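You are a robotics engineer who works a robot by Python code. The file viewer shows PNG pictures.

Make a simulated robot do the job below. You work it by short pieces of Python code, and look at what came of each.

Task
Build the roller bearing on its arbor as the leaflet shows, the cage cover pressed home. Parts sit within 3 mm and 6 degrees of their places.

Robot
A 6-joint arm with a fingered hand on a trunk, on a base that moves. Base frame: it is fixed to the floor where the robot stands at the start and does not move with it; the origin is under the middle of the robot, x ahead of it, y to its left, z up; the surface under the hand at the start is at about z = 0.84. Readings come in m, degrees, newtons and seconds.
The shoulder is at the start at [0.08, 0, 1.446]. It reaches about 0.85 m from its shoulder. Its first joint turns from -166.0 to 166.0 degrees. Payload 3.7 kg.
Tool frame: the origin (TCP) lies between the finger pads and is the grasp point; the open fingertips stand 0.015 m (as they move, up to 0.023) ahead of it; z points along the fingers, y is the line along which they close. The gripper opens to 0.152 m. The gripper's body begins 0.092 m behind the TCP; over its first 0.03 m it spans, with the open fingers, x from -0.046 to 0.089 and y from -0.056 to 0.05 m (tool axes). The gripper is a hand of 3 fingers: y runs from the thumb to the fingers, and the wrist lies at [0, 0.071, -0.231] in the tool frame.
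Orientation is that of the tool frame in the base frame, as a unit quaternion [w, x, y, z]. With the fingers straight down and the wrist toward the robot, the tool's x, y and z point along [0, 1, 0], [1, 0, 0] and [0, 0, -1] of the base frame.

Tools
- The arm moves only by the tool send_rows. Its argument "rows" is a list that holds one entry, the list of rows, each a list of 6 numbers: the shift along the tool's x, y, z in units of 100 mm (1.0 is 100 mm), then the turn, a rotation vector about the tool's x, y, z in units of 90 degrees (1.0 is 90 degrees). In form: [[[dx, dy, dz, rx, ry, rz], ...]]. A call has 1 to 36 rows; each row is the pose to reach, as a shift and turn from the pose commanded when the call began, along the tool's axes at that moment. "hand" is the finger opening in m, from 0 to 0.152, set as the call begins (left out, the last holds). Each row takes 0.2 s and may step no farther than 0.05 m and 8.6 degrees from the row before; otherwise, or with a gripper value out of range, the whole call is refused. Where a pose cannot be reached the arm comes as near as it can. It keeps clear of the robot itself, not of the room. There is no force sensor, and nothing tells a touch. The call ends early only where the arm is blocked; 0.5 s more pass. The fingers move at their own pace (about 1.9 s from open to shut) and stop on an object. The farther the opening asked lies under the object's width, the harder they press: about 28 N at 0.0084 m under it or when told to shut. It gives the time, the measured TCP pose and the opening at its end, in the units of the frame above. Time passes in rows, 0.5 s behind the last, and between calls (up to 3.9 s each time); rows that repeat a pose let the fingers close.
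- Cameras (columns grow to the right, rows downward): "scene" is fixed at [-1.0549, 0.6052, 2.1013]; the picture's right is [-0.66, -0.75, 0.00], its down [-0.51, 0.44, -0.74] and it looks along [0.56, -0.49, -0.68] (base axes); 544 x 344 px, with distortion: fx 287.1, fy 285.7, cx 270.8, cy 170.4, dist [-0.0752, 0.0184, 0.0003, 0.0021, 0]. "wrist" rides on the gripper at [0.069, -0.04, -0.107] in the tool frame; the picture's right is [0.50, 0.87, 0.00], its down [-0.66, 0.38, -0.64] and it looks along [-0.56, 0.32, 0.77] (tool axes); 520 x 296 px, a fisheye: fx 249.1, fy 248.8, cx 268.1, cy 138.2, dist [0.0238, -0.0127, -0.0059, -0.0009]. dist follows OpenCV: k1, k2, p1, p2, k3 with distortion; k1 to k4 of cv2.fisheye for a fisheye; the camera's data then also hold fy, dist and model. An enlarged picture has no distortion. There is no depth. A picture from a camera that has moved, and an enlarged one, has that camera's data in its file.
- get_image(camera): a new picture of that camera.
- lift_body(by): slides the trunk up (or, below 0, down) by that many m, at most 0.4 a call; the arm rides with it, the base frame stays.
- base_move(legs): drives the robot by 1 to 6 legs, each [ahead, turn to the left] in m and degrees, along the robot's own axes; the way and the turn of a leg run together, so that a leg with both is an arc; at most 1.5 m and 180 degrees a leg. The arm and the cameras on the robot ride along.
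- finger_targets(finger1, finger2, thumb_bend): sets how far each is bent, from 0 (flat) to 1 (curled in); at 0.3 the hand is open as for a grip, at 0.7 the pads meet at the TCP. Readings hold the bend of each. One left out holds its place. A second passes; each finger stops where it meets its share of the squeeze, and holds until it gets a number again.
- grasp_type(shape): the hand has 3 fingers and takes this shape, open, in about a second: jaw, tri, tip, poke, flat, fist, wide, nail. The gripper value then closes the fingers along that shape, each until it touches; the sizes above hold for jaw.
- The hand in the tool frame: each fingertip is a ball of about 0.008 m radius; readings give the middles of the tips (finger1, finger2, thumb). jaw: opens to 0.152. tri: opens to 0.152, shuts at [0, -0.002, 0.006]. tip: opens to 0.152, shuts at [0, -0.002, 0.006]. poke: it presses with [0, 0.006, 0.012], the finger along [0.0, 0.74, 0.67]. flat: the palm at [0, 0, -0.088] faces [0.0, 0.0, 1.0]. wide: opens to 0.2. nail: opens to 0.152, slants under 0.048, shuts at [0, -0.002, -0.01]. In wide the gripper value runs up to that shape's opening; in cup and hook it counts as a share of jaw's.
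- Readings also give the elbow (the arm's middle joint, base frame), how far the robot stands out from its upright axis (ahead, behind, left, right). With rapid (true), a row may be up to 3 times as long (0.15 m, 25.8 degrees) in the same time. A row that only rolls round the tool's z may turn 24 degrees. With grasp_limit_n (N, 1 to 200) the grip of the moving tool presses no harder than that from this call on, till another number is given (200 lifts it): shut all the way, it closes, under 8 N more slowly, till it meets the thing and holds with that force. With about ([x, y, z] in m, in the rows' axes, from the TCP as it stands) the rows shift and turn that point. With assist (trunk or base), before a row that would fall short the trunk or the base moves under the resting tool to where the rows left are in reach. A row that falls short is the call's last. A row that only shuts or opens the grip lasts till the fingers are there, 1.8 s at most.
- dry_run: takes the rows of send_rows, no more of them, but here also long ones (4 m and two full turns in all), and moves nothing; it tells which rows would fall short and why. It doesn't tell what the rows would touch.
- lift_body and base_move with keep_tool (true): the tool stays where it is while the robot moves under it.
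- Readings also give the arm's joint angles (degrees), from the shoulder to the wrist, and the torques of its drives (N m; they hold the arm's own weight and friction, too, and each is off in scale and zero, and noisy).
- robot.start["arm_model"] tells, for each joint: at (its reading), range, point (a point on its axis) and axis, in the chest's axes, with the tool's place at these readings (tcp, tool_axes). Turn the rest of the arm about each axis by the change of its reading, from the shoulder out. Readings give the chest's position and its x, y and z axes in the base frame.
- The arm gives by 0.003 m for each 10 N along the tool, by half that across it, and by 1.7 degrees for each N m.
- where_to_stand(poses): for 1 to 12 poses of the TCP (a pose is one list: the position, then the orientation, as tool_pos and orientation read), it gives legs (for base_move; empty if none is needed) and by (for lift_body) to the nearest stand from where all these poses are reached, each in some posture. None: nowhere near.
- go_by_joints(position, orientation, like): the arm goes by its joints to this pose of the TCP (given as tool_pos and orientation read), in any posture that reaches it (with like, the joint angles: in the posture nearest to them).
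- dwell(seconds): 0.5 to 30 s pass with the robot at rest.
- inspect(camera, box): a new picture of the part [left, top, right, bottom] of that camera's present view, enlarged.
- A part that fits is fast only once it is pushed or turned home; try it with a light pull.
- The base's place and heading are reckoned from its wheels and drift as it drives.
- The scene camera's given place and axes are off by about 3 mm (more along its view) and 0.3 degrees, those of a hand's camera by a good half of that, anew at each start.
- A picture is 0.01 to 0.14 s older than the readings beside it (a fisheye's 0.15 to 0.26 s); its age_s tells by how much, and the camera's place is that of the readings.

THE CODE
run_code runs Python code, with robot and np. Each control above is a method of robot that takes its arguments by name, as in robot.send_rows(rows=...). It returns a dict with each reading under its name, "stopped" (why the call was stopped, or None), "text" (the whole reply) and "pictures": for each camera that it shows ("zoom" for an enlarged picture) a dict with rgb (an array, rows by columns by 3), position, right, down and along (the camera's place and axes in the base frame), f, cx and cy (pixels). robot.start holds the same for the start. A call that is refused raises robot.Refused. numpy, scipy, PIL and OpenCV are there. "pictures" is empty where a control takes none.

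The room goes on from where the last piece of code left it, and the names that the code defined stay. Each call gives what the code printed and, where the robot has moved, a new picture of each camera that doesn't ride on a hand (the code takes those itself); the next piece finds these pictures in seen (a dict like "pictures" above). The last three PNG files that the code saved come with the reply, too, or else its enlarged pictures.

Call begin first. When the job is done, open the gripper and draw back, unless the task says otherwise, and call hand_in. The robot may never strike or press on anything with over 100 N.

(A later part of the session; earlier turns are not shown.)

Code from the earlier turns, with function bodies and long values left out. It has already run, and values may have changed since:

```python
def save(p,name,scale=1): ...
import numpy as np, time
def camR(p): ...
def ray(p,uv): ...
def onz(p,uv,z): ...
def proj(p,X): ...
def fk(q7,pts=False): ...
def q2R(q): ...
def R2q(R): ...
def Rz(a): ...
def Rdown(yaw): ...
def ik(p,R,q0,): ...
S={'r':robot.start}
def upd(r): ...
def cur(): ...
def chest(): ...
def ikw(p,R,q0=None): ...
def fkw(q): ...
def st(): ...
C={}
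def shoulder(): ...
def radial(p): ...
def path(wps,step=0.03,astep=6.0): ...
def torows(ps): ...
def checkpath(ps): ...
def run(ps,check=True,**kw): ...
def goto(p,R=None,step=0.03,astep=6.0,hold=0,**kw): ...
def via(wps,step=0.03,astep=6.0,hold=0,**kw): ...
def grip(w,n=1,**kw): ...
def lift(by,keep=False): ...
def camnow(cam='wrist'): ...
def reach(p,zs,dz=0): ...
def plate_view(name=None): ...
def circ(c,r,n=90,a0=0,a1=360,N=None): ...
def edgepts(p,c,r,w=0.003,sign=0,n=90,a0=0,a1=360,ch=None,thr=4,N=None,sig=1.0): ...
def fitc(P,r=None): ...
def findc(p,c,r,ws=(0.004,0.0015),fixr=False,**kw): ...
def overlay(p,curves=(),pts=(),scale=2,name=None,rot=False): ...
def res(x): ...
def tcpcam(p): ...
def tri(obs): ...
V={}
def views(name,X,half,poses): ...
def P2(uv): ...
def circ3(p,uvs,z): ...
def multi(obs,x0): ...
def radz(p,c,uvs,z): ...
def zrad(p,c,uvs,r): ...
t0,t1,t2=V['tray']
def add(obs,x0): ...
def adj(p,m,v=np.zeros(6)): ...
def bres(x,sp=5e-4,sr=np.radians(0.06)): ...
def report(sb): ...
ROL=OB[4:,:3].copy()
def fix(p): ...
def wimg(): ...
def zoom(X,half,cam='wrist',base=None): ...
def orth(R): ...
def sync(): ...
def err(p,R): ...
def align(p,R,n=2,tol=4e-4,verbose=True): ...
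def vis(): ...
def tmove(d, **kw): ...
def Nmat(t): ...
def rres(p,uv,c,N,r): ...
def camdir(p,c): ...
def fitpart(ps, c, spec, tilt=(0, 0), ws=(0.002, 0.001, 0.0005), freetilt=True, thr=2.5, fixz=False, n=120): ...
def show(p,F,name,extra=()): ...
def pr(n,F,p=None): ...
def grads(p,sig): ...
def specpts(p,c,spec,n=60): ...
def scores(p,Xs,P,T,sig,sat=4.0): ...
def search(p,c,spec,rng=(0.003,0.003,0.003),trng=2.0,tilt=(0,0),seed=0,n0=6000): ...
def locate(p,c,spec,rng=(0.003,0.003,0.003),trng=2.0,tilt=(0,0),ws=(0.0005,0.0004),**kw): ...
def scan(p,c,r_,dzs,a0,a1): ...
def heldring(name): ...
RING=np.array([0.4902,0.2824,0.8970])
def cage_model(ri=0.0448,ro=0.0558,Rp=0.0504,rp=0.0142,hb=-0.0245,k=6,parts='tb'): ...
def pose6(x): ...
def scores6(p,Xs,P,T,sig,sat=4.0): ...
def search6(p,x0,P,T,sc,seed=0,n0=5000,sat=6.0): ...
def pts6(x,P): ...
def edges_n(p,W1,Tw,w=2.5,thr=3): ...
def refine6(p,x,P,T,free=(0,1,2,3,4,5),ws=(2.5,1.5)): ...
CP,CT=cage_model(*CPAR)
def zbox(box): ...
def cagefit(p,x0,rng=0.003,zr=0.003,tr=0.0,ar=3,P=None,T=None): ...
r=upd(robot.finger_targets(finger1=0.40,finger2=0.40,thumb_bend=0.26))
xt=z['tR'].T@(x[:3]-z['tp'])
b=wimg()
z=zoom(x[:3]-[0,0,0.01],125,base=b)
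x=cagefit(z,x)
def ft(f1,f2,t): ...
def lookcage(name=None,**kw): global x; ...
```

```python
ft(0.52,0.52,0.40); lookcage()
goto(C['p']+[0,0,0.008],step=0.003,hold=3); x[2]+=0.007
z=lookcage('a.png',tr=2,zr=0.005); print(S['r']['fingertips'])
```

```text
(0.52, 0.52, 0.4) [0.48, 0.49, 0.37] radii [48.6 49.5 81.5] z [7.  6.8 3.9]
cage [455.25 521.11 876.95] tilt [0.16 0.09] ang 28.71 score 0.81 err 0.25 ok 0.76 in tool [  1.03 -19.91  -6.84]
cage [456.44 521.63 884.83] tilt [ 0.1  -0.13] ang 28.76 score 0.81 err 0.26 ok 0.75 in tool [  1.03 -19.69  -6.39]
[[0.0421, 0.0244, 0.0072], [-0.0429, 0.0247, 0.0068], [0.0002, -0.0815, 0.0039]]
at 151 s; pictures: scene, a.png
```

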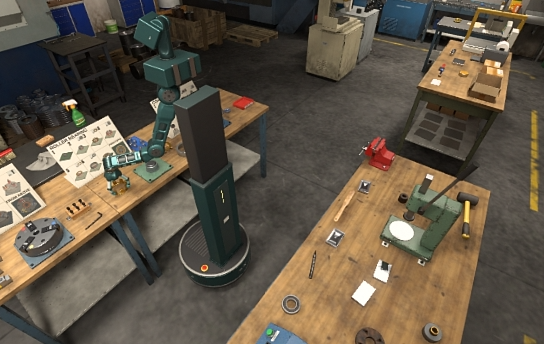

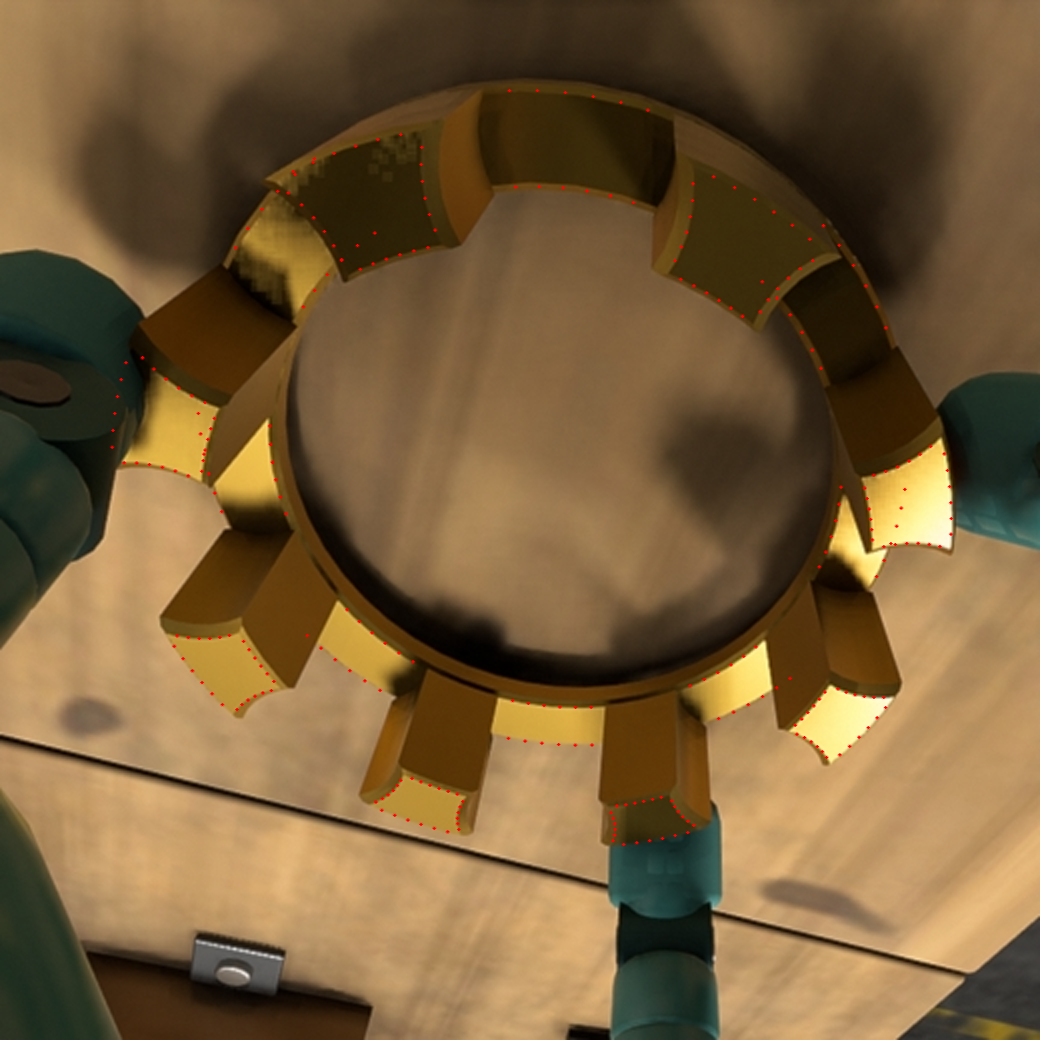

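```python
HC=z['tR'].T@(x[:3]-z['tp']); HCR=z['tR'].T@pose6(x)
def heldx(b,Hp,HR):
    R=b['tR']@HR; n=R[:,2]; t=np.cross([0,0,1],n); Rr=Nmat(t[:2]).T@R
    return np.r_[b['tp']+b['tR']@Hp,t[:2],np.arctan2(Rr[1,0],Rr[0,0])]
goto(C['p']+[0,0,0.07],step=0.015)
Rn=Rz(13.2-28.76)@C['R']
goto(np.r_[RING[:2],0.952]-Rn@HC,Rn,step=0.02,hold=3); st()
SP_RING=[(0.0365,0,0,360,0),(0.0314,0,-120,120,0),(0.038,-0.0015,-90,90,0)]
def both(name):
    global x
    b=wimg(); x=heldx(b,HC,HCR); z=zoom(x[:3]-[0,0,0.02],130,base=b); x=cagefit(z,x,tr=1.5)
    F=locate(z,RING,SP_RING,trng=0); pr('ring',F,z)
    bot=x[:3]-pose6(x)[:,2]*0.0325; print('cage bottom - ring top',((bot-F['c'])*1e3).round(2))
    overlay(z,[pts6(x,CP)]+F['curves'],name=name); return bot-F['c']
d=both('a.png')
```

```text
t 155.7 p [0.4712 0.2907 0.9478] yaw 170.2 z-axis [ 0.0013 -0.0015 -1.    ] open 0.0994 q [-21.7, -7.6, 0.0, 115.4, -28.4, -79.1, -135.4] stopped None
cage [489.07 284.7  952.89] tilt [-0.12 -0.31] ang 13.35 score 0.85 err 0.26 ok 0.78 in tool [  1.13 -19.57  -6.28]
ring c [488.04 282.65 896.32] tilt [-0. -0.] err 0.031 n 211 in tool [  3.21 -18.79  50.3 ]
cage bottom - ring top [ 1.21  1.98 24.08]
at 156 s; pictures: scene, a.png
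```

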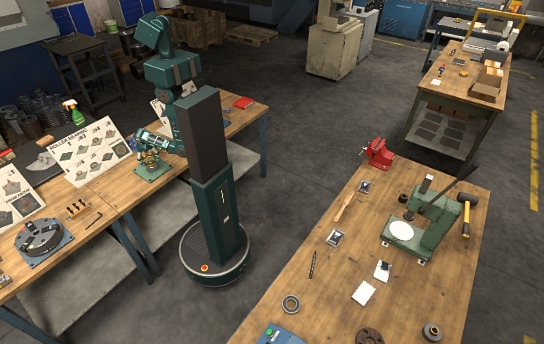

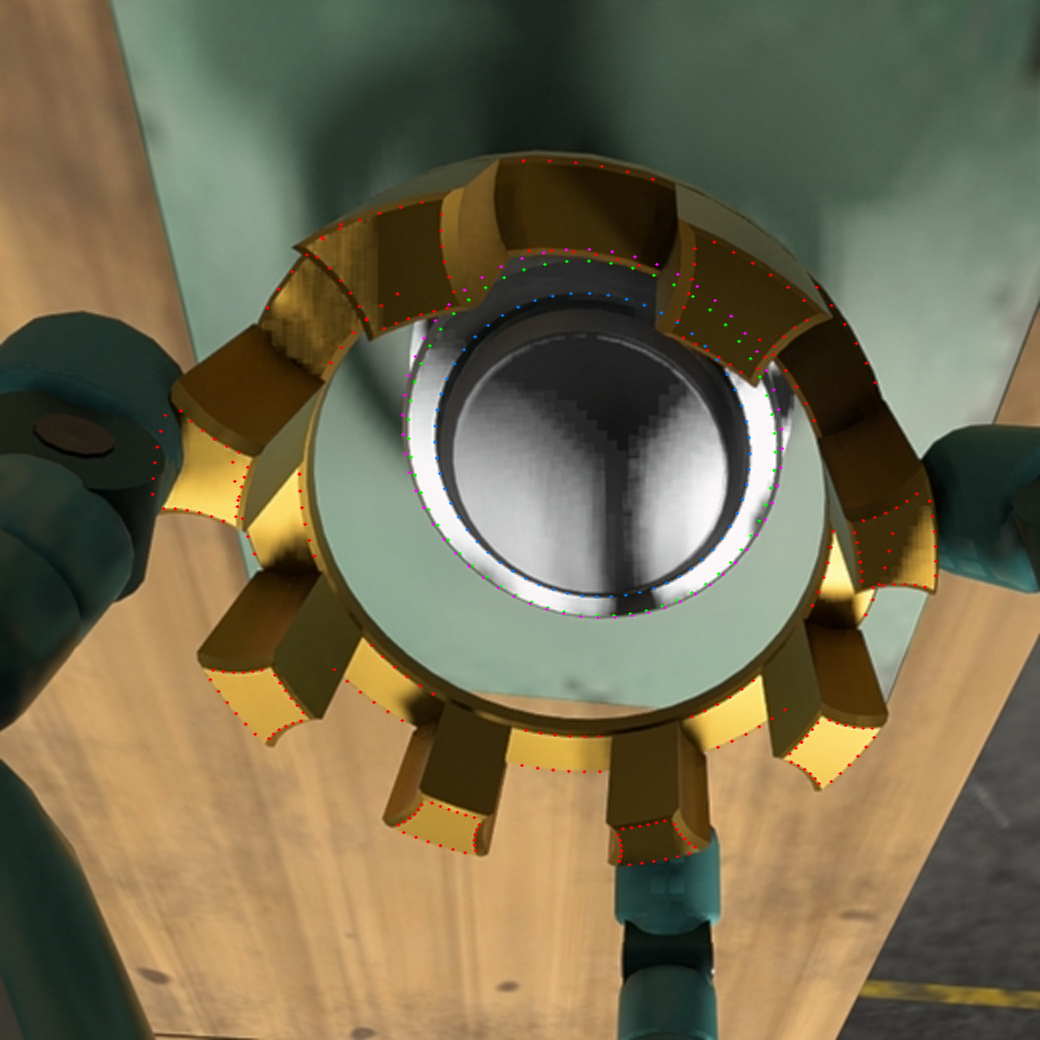

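```python
goto(C['p']-[d[0],d[1],0.012],step=0.006)
goto(C['p']+[0,0,-(d[2]-0.012+0.027)],step=0.008,hold=3)
d=both('a.png')
if np.abs(d[:2]).max()>0.0003:
    goto(C['p']-[d[0],d[1],0.002],step=0.006,hold=3); d=both('a.png')
```

```text
cage [488.27 279.81 901.71] tilt [ 0.12 -0.15] ang 13.41 score 0.79 err 0.25 ok 0.73 in tool [  0.98 -19.51  -6.01]
ring c [489.42 282.76 897.75] tilt [0. 0.] err 0.045 n 239 in tool [ -2.13 -20.14  -2.06]
cage bottom - ring top [ -1.07  -2.88 -28.54]
cage [489.29 283.32 899.28] tilt [ 0.11 -0.15] ang 13.35 score 0.81 err 0.25 ok 0.75 in tool [  0.95 -19.51  -5.99]
ring c [489.59 283.1  896.63] tilt [0. 0.] err 0.032 n 222 in tool [  1.11 -19.84  -3.33]
cage bottom - ring top [ -0.21   0.28 -29.85]
at 160 s; pictures: scene, a.png
```

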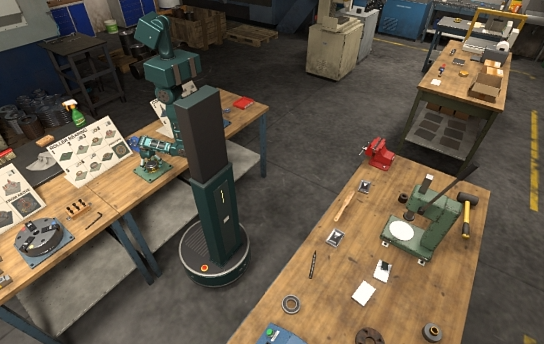

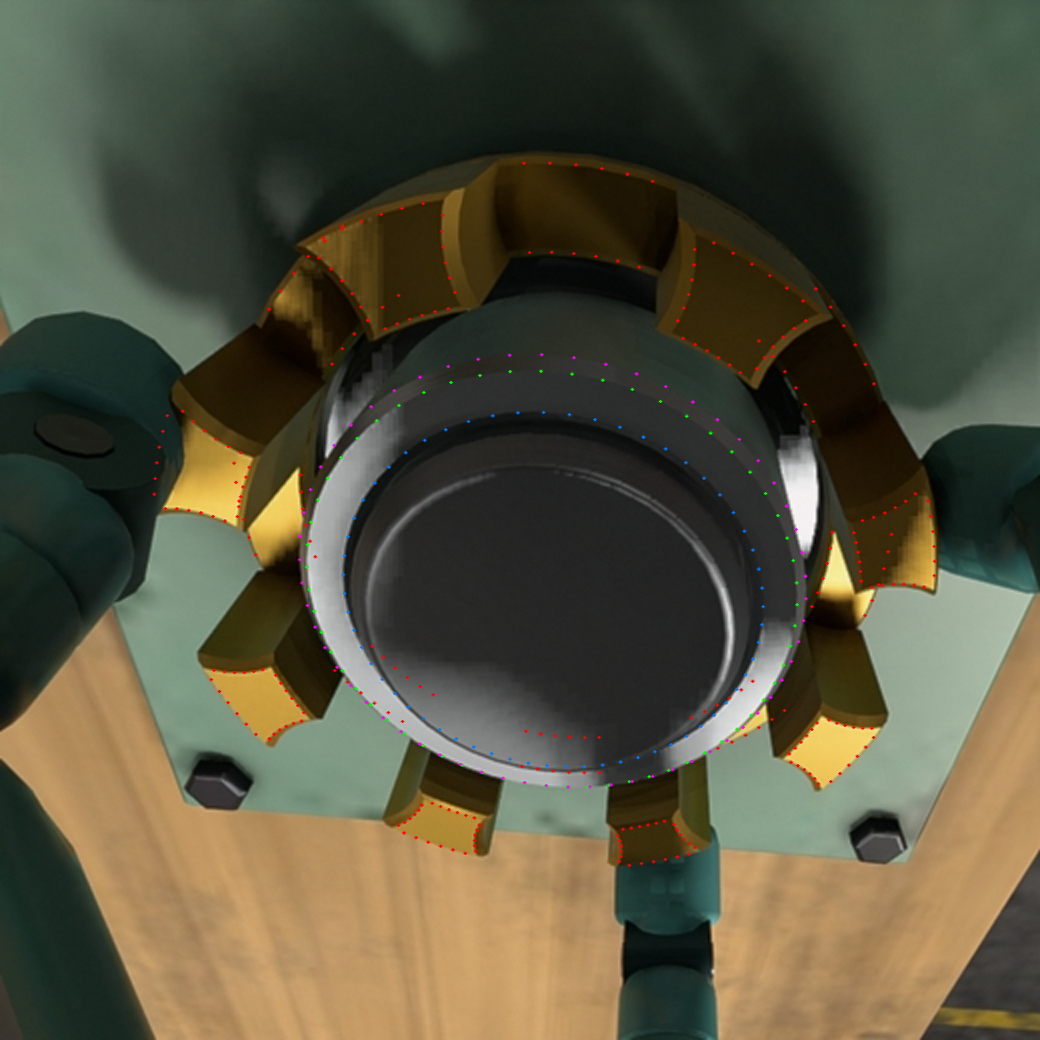

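```python
goto(C['p']+[0.0001,-0.0001,-0.005],step=0.002,hold=2); d=both('a.png')
goto(C['p']+[-d[0]*.5,-d[1]*.5,-(0.0385+d[2])-0.0005],step=0.002,hold=2); d=both('b.png')
```

```text
cage [490.11 282.87 893.13] tilt [ 0.11 -0.2 ] ang 13.40 score 0.78 err 0.26 ok 0.72 in tool [  0.98 -19.5   -6.  ]
ring c [489.77 282.28 895.08] tilt [0. 0.] err 0.036 n 247 in tool [  1.62 -19.26  -7.95]
cage bottom - ring top [  0.46   0.65 -34.45]
cage [488.76 282.61 890.45] tilt [ 0.31 -0.17] ang 13.33 score 0.78 err 0.26 ok 0.71 in tool [  0.87 -19.5   -5.94]
ring c [489.53 282.47 896.61] tilt [0. 0.] err 0.035 n 252 in tool [  0.87 -20.3  -12.09]
cage bottom - ring top [ -0.67   0.31 -38.66]
at 162 s; pictures: scene, a.png, b.png
```

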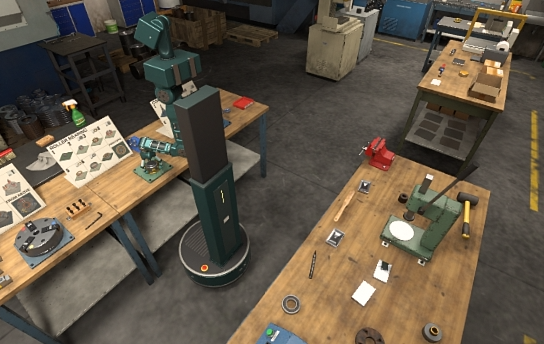

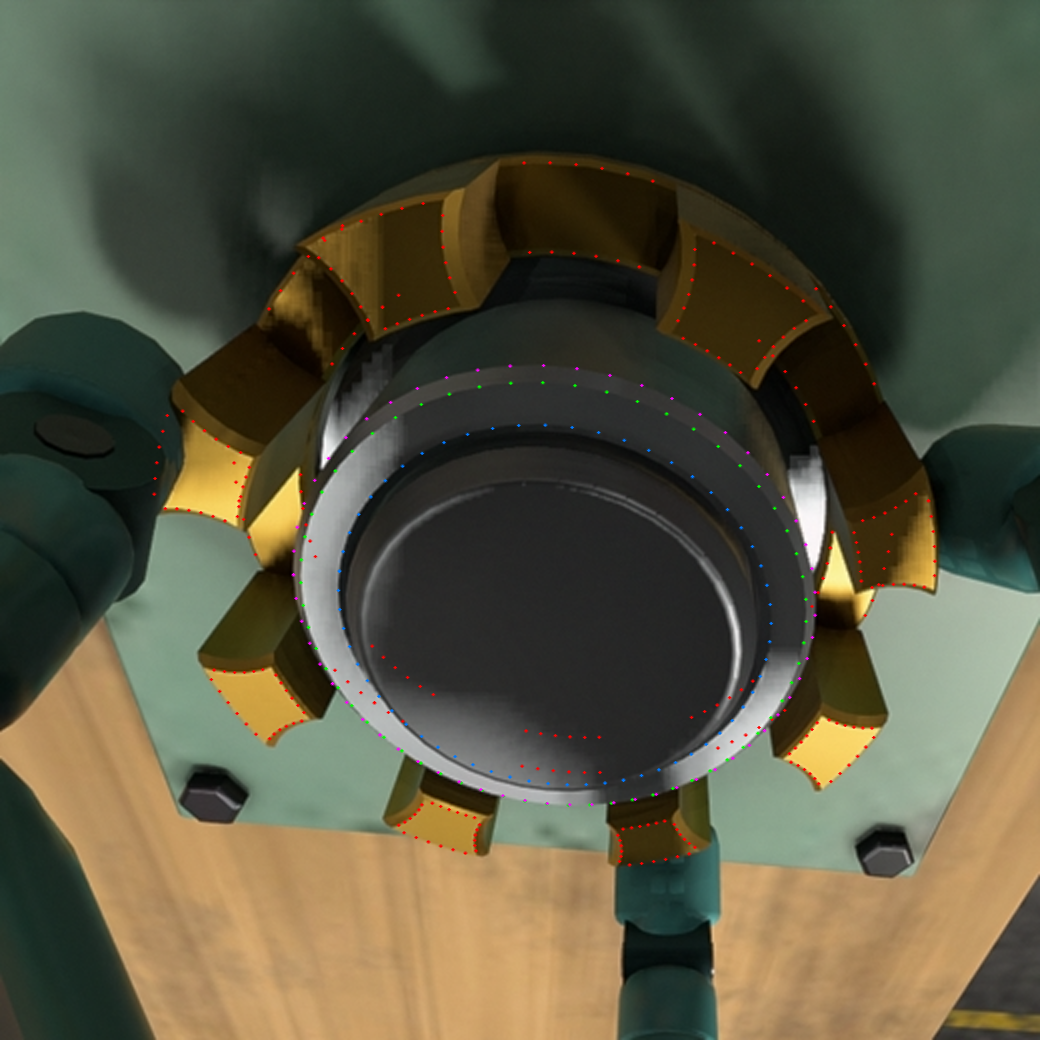

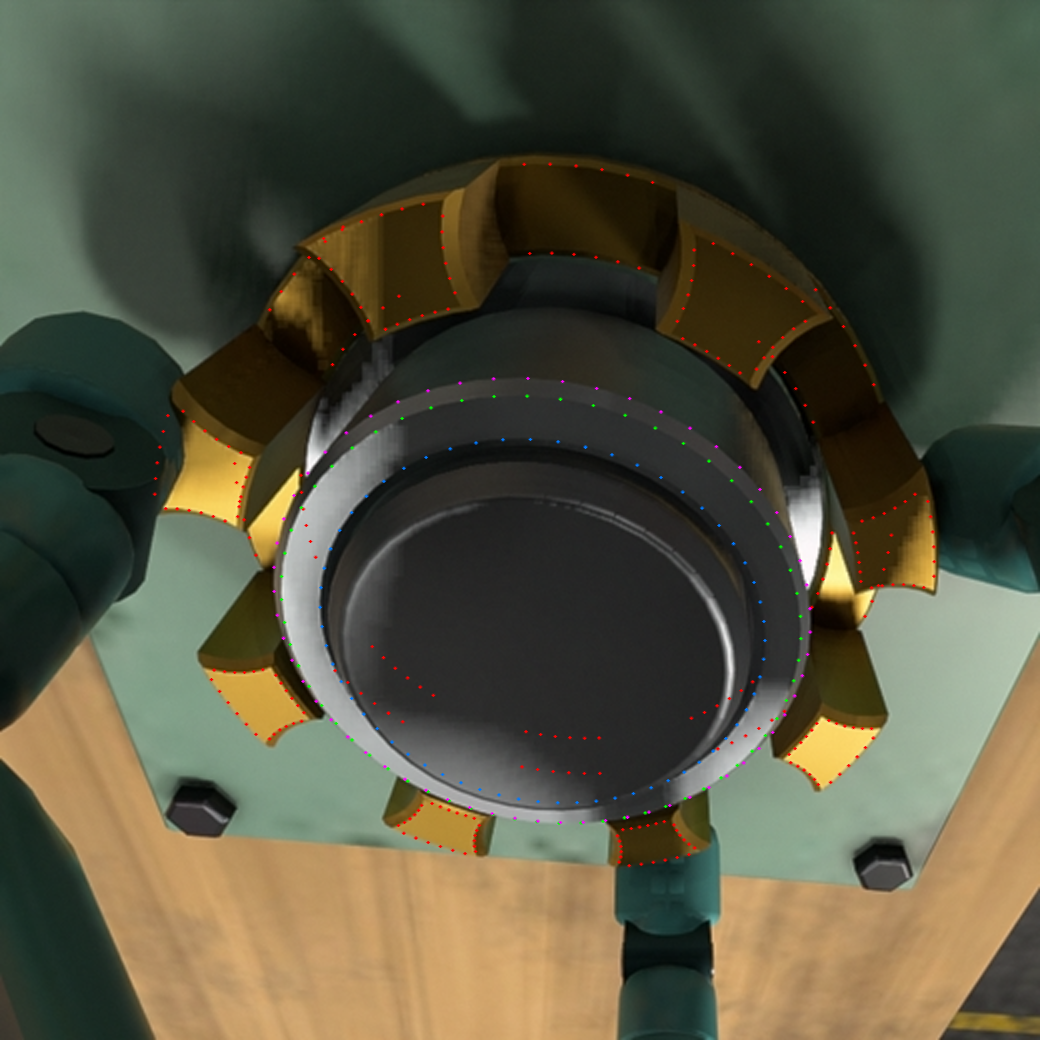

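```python
goto(C['p']+[0.0007,-0.0002,-0.0007],step=0.002,hold=2); d=both('a.png')
ft(0.41,0.41,0.24); ft(0.41,0.41,0.24)
goto(C['p']+[0,0,0.03],step=0.008)
goto(np.r_[RING[:2]+[0.0,-0.012],0.965],step=0.012,hold=3,hand=0.152)
b=wimg(); z=zoom(RING-[0,0,0.015],100,base=b); x=cagefit(z,np.r_[RING-[0,0,0.006],0,0,np.radians(13.3)],tr=1)
F=locate(z,RING,SP_RING,trng=0); pr('ring',F,z); print((x[:3]-F['c'])*1e3); overlay(z,[pts6(x,CP)]+F['curves'],name='b.png');
```

```text
cage [490.17 282.4  891.01] tilt [0.13 0.04] ang 13.25 score 0.78 err 0.25 ok 0.66 in tool [  0.91 -19.46  -6.06]
ring c [490.64 282.64 897.38] tilt [0. 0.] err 0.034 n 254 in tool [  0.61 -19.89 -12.42]
cage bottom - ring top [ -0.49  -0.17 -38.87]
(0.41, 0.41, 0.24) [0.41, 0.41, 0.32] radii [63.  64.1 90.5] z [7.  5.7 2.8]
(0.41, 0.41, 0.24) [0.41, 0.41, 0.31] radii [63.  64.1 92.9] z [7.  5.7 2.1]
cage [487.97 283.6  890.88] tilt [-0.02  0.12] ang 13.46 score 0.91 err 0.24 ok 0.85 in tool [-13.77   5.05  76.77]
ring c [488.65 283.57 897.96] tilt [0. 0.] err 0.032 n 261 in tool [-13.84   4.33  69.7 ]
[-0.6828  0.0292 -7.075 ]
at 168 s; pictures: scene, a.png, b.png
```

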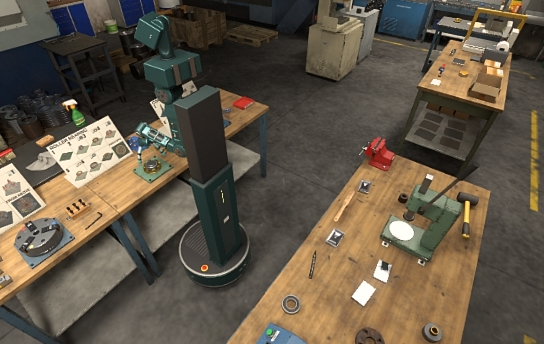

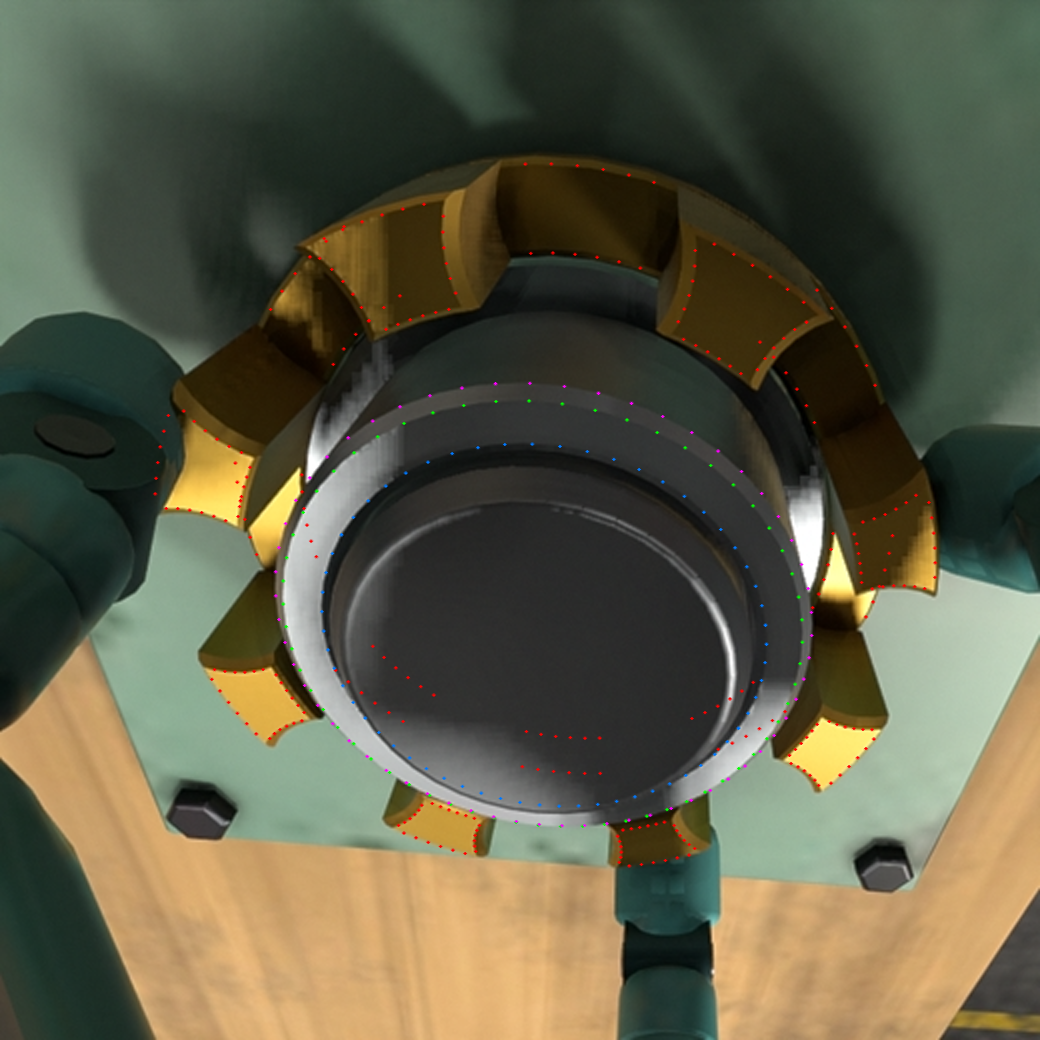

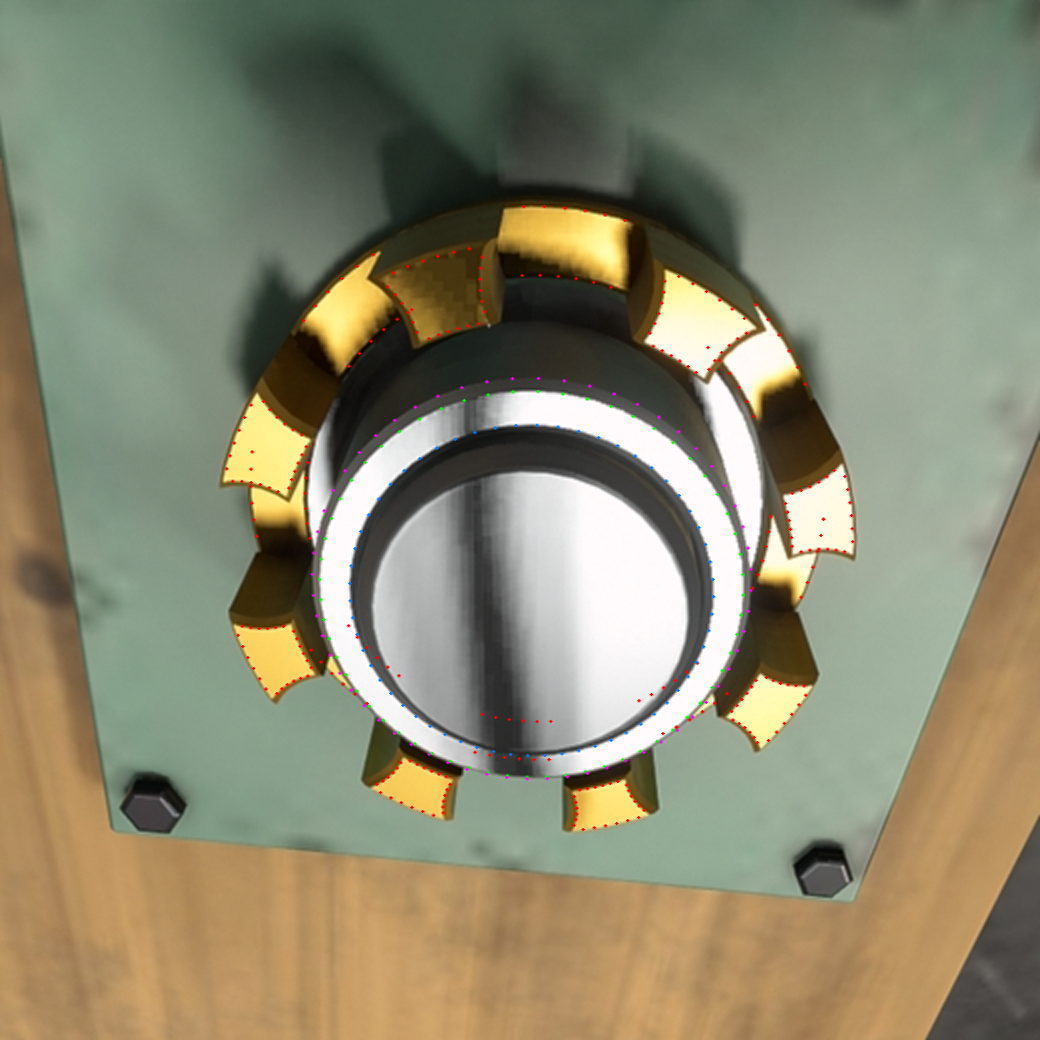

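```python
XCAGE=x.copy()
def plane(p,a,b_):
    d=ray(p,P2([a,b_])); n=np.cross(d[0],d[1]); n/=np.linalg.norm(n); return n,n@p['position']
pls=[plane(fix(t2),(803,820),(582,1038)),plane(fix(t1),(893,680),(700,1038)),plane(fix(V['cover_b'][1]),(652,361),(612,590)),plane(fix(t0),(1038,672),(985,1038))]
A=np.array([p[0] for p in pls]); bb=np.array([p[1] for p in pls])
u,s_,vt=np.linalg.svd(A); dirn=vt[-1]*np.sign(vt[-1][2]); print(s_,dirn)
P0=np.linalg.lstsq(np.vstack([A,[0,0,100]]),np.r_[bb,84.5],rcond=None)[0]; print(P0,A@P0-bb)
zs=robot.inspect(camera='scene',box=[52,110,132,160])['pictures']['zoom']; save(zs,'a.png',2)
LB=P0; LD=dirn
overlay(zs,[np.array([P0+dirn*s for s in np.arange(0,0.4,0.02)])],name='a.png');
```

```text
[1.96   0.3972 0.0277] [0.4788 0.1193 0.8698]
[0.744  0.3215 0.845 ] [ 0.0005 -0.0008 -0.0004  0.0007]
at 168 s; pictures: a.png
```

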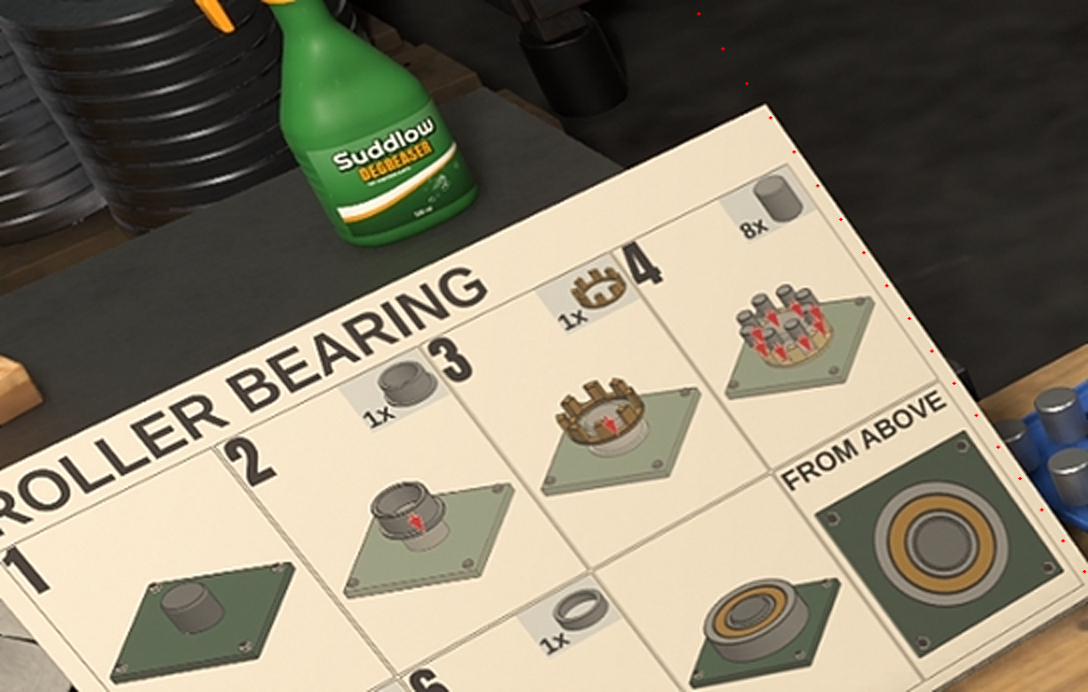

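```python
LA=np.array([0.970,0.242,0]); LM=np.array([-0.242,0.970,0])
def rectdist(X,o,u,lu,v,lv):
    d=X-o; a=np.clip(d@u,0,lu); b_=np.clip(d@v,0,lv); return np.linalg.norm(d-a[:,None]*u-b_[:,None]*v,axis=1)
# second leaflet: its near corner from the wrist views
L2=onz(fix(V['cover_b'][1]),P2((331,125)),0.845)[0]; print('L2',L2)
def hand_spheres(p,R,w=0.035,q=None):
    s=w/2+0.008; Sp=[]
    for a in (30,150,270):
        e=np.array([np.cos(np.radians(a)),np.sin(np.radians(a)),0]); kn=0.058+max(0,s-0.02)*0.45
        pts=[e*s+[0,0,0.006],e*(s+0.016)+[0,0,-0.006],e*kn+[0,0,-0.035],e*0.038+[0,0,-0.092]]
        for A,B in zip(pts[:-1],pts[1:]):
            for t in np.linspace(0,1,5): Sp.append([*(A+(B-A)*t),0.0115])
        Sp.append([*(e*0.032+[0,0,-0.11]),0.021])
    Sp+=[[0,0,-0.125,0.043],[0,0.012,-0.15,0.042],[0,0.04,-0.19,0.045],[0,0.071,-0.231,0.06],[0.072,-0.042,-0.115,0.02],[0.05,-0.03,-0.125,0.018]]
    Sp=np.array(Sp); return Sp[:,:3]@R.T+p,Sp[:,3]
def leafclear(p,R,w=0.035):
    X,r_=hand_spheres(np.array(p),R,w)
    d1=rectdist(X,LB,LD,0.31,LM,0.43)-r_; d2=rectdist(X,L2,LD,0.31,-LM,0.43)-r_
    return d1.min(),int(d1.argmin()),d2.min()
def ikc(p,R,cz,q0):
    c,Rc=chest(); c=c.copy(); c[2]=cz
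    q,e=ik(Rc.T@(np.array(p)-c),Rc.T@R,q0); P=fk(q,True)[2]; return q,e,cz+P[2][2]
for i,psi in [(2,168),(1,135),(1,145),(0,150),(0,160)]:
    print('R%d'%i,psi,radial(ROL[i]),leafclear(ROL[i],Rdown(psi)))
    for cz in (1.2,1.25,1.3,1.35):
        o=[ikc(ROL[i]+[0,0,dz],Rdown(psi),cz,[0,50,0,50,-20,-80,-150]) for dz in (0,0.06)]
        print('   ',cz,[(q.round().astype(int).tolist() if e<1e-3 else None,round(ez,3)) for q,e,ez in o])
for cz in (1.25,1.3,1.475):
    for P_ in [(0.68,0.20,0.945),(0.72,0.20,0.945)]:
        q,e,ez=ikc(P_,Rdown(160),cz,[0,50,0,50,-20,-80,-150]); print(cz,P_,q.round(),e<1e-3,ez)
```

```text
L2 [0.7259 0.0238 0.845 ]
R2 168 (np.float64(6.508338803995485), np.float64(0.626060919919918)) (np.float64(0.04274747601814256), 25, np.float64(0.085764036421124))
    1.2 [([6, 56, 0, 55, -14, -74, -160], np.float64(1.04)), ([6, 61, 0, 59, -13, -82, -162], np.float64(1.064))]
    1.25 [([6, 54, 0, 49, -15, -66, -158], np.float64(1.078)), ([6, 57, 0, 56, -14, -75, -160], np.float64(1.093))]
    1.3 [([6, 54, 0, 38, -16, -55, -154], np.float64(1.128)), ([6, 54, 0, 51, -14, -68, -158], np.float64(1.13))]
    1.35 [(None, np.float64(1.21)), ([6, 54, 0, 41, -16, -58, -155], np.float64(1.176))]
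R1 135 (np.float64(7.130086130490675), np.float64(0.5818944369492869)) (np.float64(0.037093772255746074), 25, np.float64(0.09170849558501165))
    1.2 [([2, 52, 0, 64, -33, -92, -130], np.float64(1.019)), ([2, 57, 0, 67, -33, -99, -135], np.float64(1.045))]
    1.25 [([2, 49, 0, 59, -33, -85, -126], np.float64(1.055)), ([2, 53, 0, 65, -33, -93, -131], np.float64(1.073))]
    1.3 [([2, 48, 0, 51, -34, -77, -121], np.float64(1.098)), ([2, 50, 0, 60, -33, -87, -127], np.float64(1.107))]
    1.35 [([2, 50, 0, 37, -36, -67, -113], np.float64(1.155)), ([2, 48, 0, 53, -34, -79, -122], np.float64(1.149))]
R1 145 (np.float64(7.130086130490675), np.float64(0.5818944369492869)) (np.float64(0.03306020362345932), 25, np.float64(0.08449485590509308))
    1.2 [([3, 50, 0, 68, -28, -89, -140], np.float64(1.009)), ([3, 55, 0, 71, -28, -96, -144], np.float64(1.035))]
    1.25 [([3, 47, 0, 63, -28, -82, -136], np.float64(1.044)), ([3, 51, 0, 69, -28, -90, -141], np.float64(1.063))]
    1.3 [([3, 46, 0, 56, -29, -74, -132], np.float64(1.086)), ([3, 48, 0, 65, -28, -84, -137], np.float64(1.097))]
    1.35 [([3, 46, 0, 44, -32, -64, -125], np.float64(1.138)), ([3, 46, 0, 58, -29, -76, -133], np.float64(1.137))]
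R0 150 (np.float64(11.111375441948713), np.float64(0.5619297835648437)) (np.float64(0.010349312770290726), 23, np.float64(0.12433875711181265))
    1.2 [([-1, 47, 0, 76, -28, -92, -143], np.float64(0.991)), ([-1, 52, 0, 79, -28, -100, -146], np.float64(1.018))]
    1.25 [([-1, 43, 0, 72, -28, -86, -139], np.float64(1.025)), ([-1, 47, 0, 77, -28, -94, -143], np.float64(1.045))]
    1.3 [([-1, 41, 0, 65, -28, -78, -135], np.float64(1.065)), ([-1, 44, 0, 73, -28, -87, -140], np.float64(1.078))]
    1.35 [([-1, 40, 0, 56, -30, -69, -129], np.float64(1.112)), ([-1, 41, 0, 67, -28, -79, -136], np.float64(1.116))]
R0 160 (np.float64(11.111375441948713), np.float64(0.5619297835648437)) (np.float64(0.015785161445100296), 22, np.float64(0.12130925874892386))
    1.2 [([0, 45, 0, 79, -22, -90, -152], np.float64(0.985)), ([0, 51, 0, 82, -22, -98, -155], np.float64(1.012))]
    1.25 [([0, 42, 0, 75, -22, -83, -149], np.float64(1.018)), ([0, 46, 0, 80, -22, -91, -152], np.float64(1.039))]
    1.3 [([0, 39, 0, 68, -23, -74, -145], np.float64(1.058)), ([0, 42, 0, 76, -22, -84, -149], np.float64(1.071))]
    1.35 [([0, 38, 0, 59, -24, -65, -141], np.float64(1.104)), ([0, 40, 0, 70, -22, -76, -146], np.float64(1.109))]
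1.25 (0.68, 0.2, 0.945) [   5.   36.    0.  105.  -19. -104. -161.] True 0.9935432025420255
1.25 (0.72, 0.2, 0.945) [   6.   41.    0.   94.  -18.  -99. -160.] True 1.0144446238120044
1.3 (0.68, 0.2, 0.945) [   5.   30.    0.  102.  -19.  -96. -159.] True 1.02359581283015
1.3 (0.72, 0.2, 0.945) [   6.   36.    0.   91.  -18.  -91. -157.] True 1.044760459822709
1.475 (0.68, 0.2, 0.945) [   5.   21.    0.   78.  -21.  -65. -147.] True 1.1690272265283423
1.475 (0.72, 0.2, 0.945) [   6.   29.    0.   65.  -21.  -59. -146.] True 1.1928194584102387
at 168 s; pictures: none, as the robot has not moved
```

```python
MID=np.array([0.68,0.20,0.95])
def trunk(cz):
    d=cz-S['r']['chest position'][2]
    if abs(d)>0.004:
        d=min(d,S['r']['trunk travel left (down, up)'][1]-0.002)
        lift(d,keep=True)
SP_ROL=[(0.0112,0,0,360,0),(0.01225,-0.00105,-90,90,0)]
def rolfit(c,half=45,rng=(.003,.003,.003),name=None,trng=0,b=None,spec=None):
    b=b or wimg(); z=zoom(np.array(c)-[0,0,0.006],half,base=b)
    F=locate(z,c,spec or SP_ROL,rng=rng,trng=trng,ws=(0.0004,0.0003)); pr('roller s%.2f'%F['score'],F,z)
    if name: show(z,F,name)
    F['z']=z; F['t']=z['tR'].T@(F['c']-z['tp']); return F
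def safe(wps,w=0.037,lim=0.004,**kw):
    ps=path(wps,0.01,3)
    cl=[leafclear(p,R,w) for p,R in ps]; m=min(min(c[0],c[2]) for c in cl)
    if m<lim: raise RuntimeError('leaflet clearance %.4f'%m)
    return via(wps,**kw)
goto(MID,Rdown(165),hand=0.037); trunk(1.28); st()
safe([(ROL[2]+[0,0,0.07],Rdown(168)),(ROL[2]+[0,0,0.035],Rdown(168))],step=0.02,hold=3); st(); print(S['r']['fingertips'])
b=wimg(); save(b,'b.png',2)
F=rolfit(ROL[2],name='a.png',b=b)
```

```text
t 173.9 p [0.6785 0.2005 0.9514] yaw 165.1 z-axis [ 0.0049 -0.0063 -1.    ] open 0.0369 q [5.7, 32.6, 0.0, 105.7, -15.7, -100.3, -164.1] stopped None
t 176.6 p [0.823  0.2278 0.9077] yaw 168.1 z-axis [ 0.0006  0.0056 -1.    ] open 0.0369 q [6.0, 54.3, 0.0, 50.1, -14.0, -66.9, -157.9] stopped None
[[0.023, 0.0132, 0.006], [-0.0233, 0.0127, 0.0065], [-0.0002, -0.0268, 0.0056]]
roller s0.97 c [821.56 225.84 871.8 ] tilt [0. 0.] err 0.023 n 183 in tool [ 2.38  1.17 35.7 ]
at 177 s; pictures: scene, b.png, a.png
```

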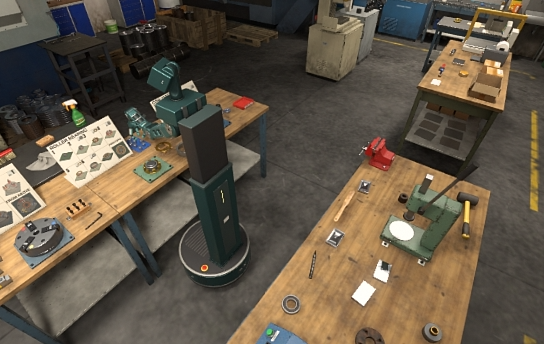

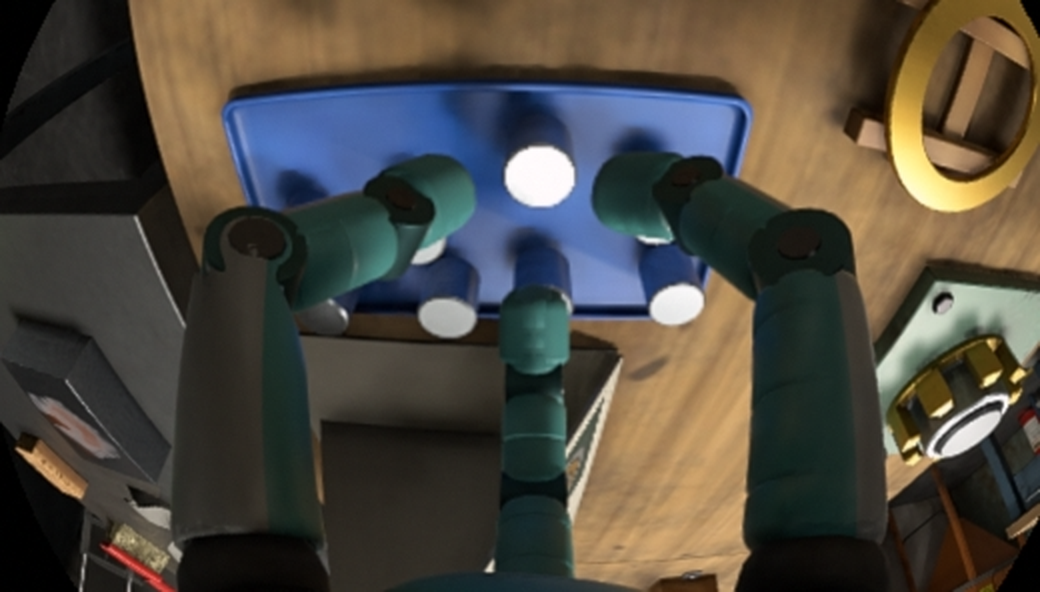

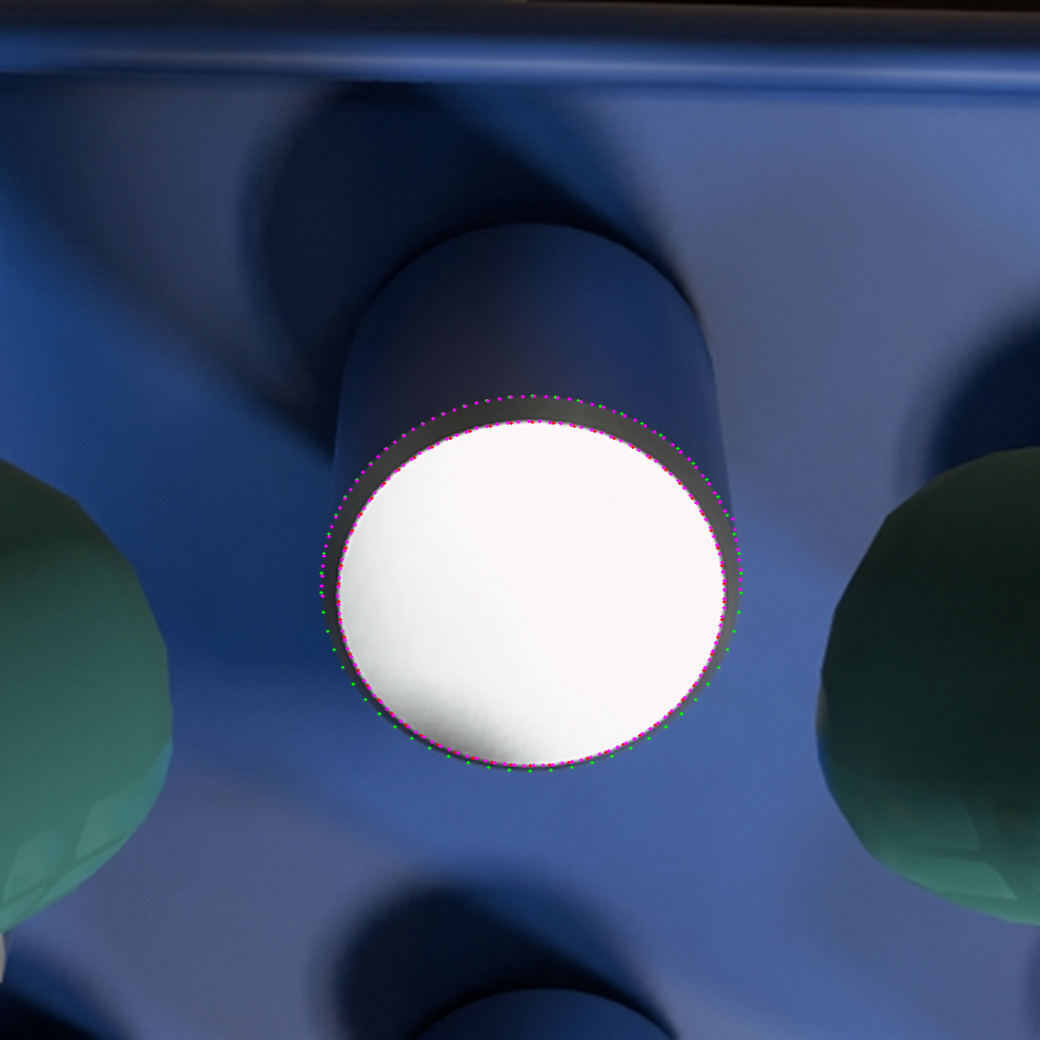

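```python
print(scan(F['z'],F['c'],0.01225,np.arange(-0.03,-0.018,0.0001),-70,70))
tmove(F['t']-[0,0,0.017],step=0.01,hold=2)
F=rolfit(F['c'])
tmove(F['t']-[0,0,0.0005],step=0.006,hold=2)
F=rolfit(F['c'],half=50); save(wimg(),'b.png',2)
r=grip(0.012,n=2,grasp_limit_n=10); print(r['opening'],r['fingertips'])
F=rolfit(F['c'],half=50)
goto(C['p']+[0,0,0.010],step=0.004,hold=2)
F=rolfit(F['c']+[0,0,0.01],half=50,name='a.png',trng=4); print(S['r']['opening'],S['r']['fingertips'])
```

```text
[(np.float64(-25.2), np.float64(0.55)), (np.float64(-27.3), np.float64(0.28)), (np.float64(-27.5), np.float64(0.28)), (np.float64(-27.0), np.float64(0.27))]
roller s0.96 c [821.88 224.81 871.64] tilt [0. 0.] err 0.021 n 177 in tool [-1.88 -0.34 16.19]
roller s0.96 c [821.41 225.47 872.14] tilt [0. 0.] err 0.018 n 179 in tool [0.69 0.14 0.15]
0.0221 [[0.0166, 0.0094, 0.0063], [-0.0144, 0.0085, 0.0057], [0.0004, -0.0176, 0.006]]
roller s0.83 c [820.82 222.82 874.6 ] tilt [0. 0.] err 0.069 n 160 in tool [ 0.72 -0.03 -1.05]
roller s0.79 c [820.74 222.93 884.87] tilt [0.79 0.54] err 0.022 n 144 in tool [ 0.01  0.44 -0.52]
0.0225 [[0.0153, 0.0086, 0.0046], [-0.0144, 0.0085, 0.0057], [-0.0006, -0.0181, 0.0051]]
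at 182 s; pictures: scene, b.png, a.png
```

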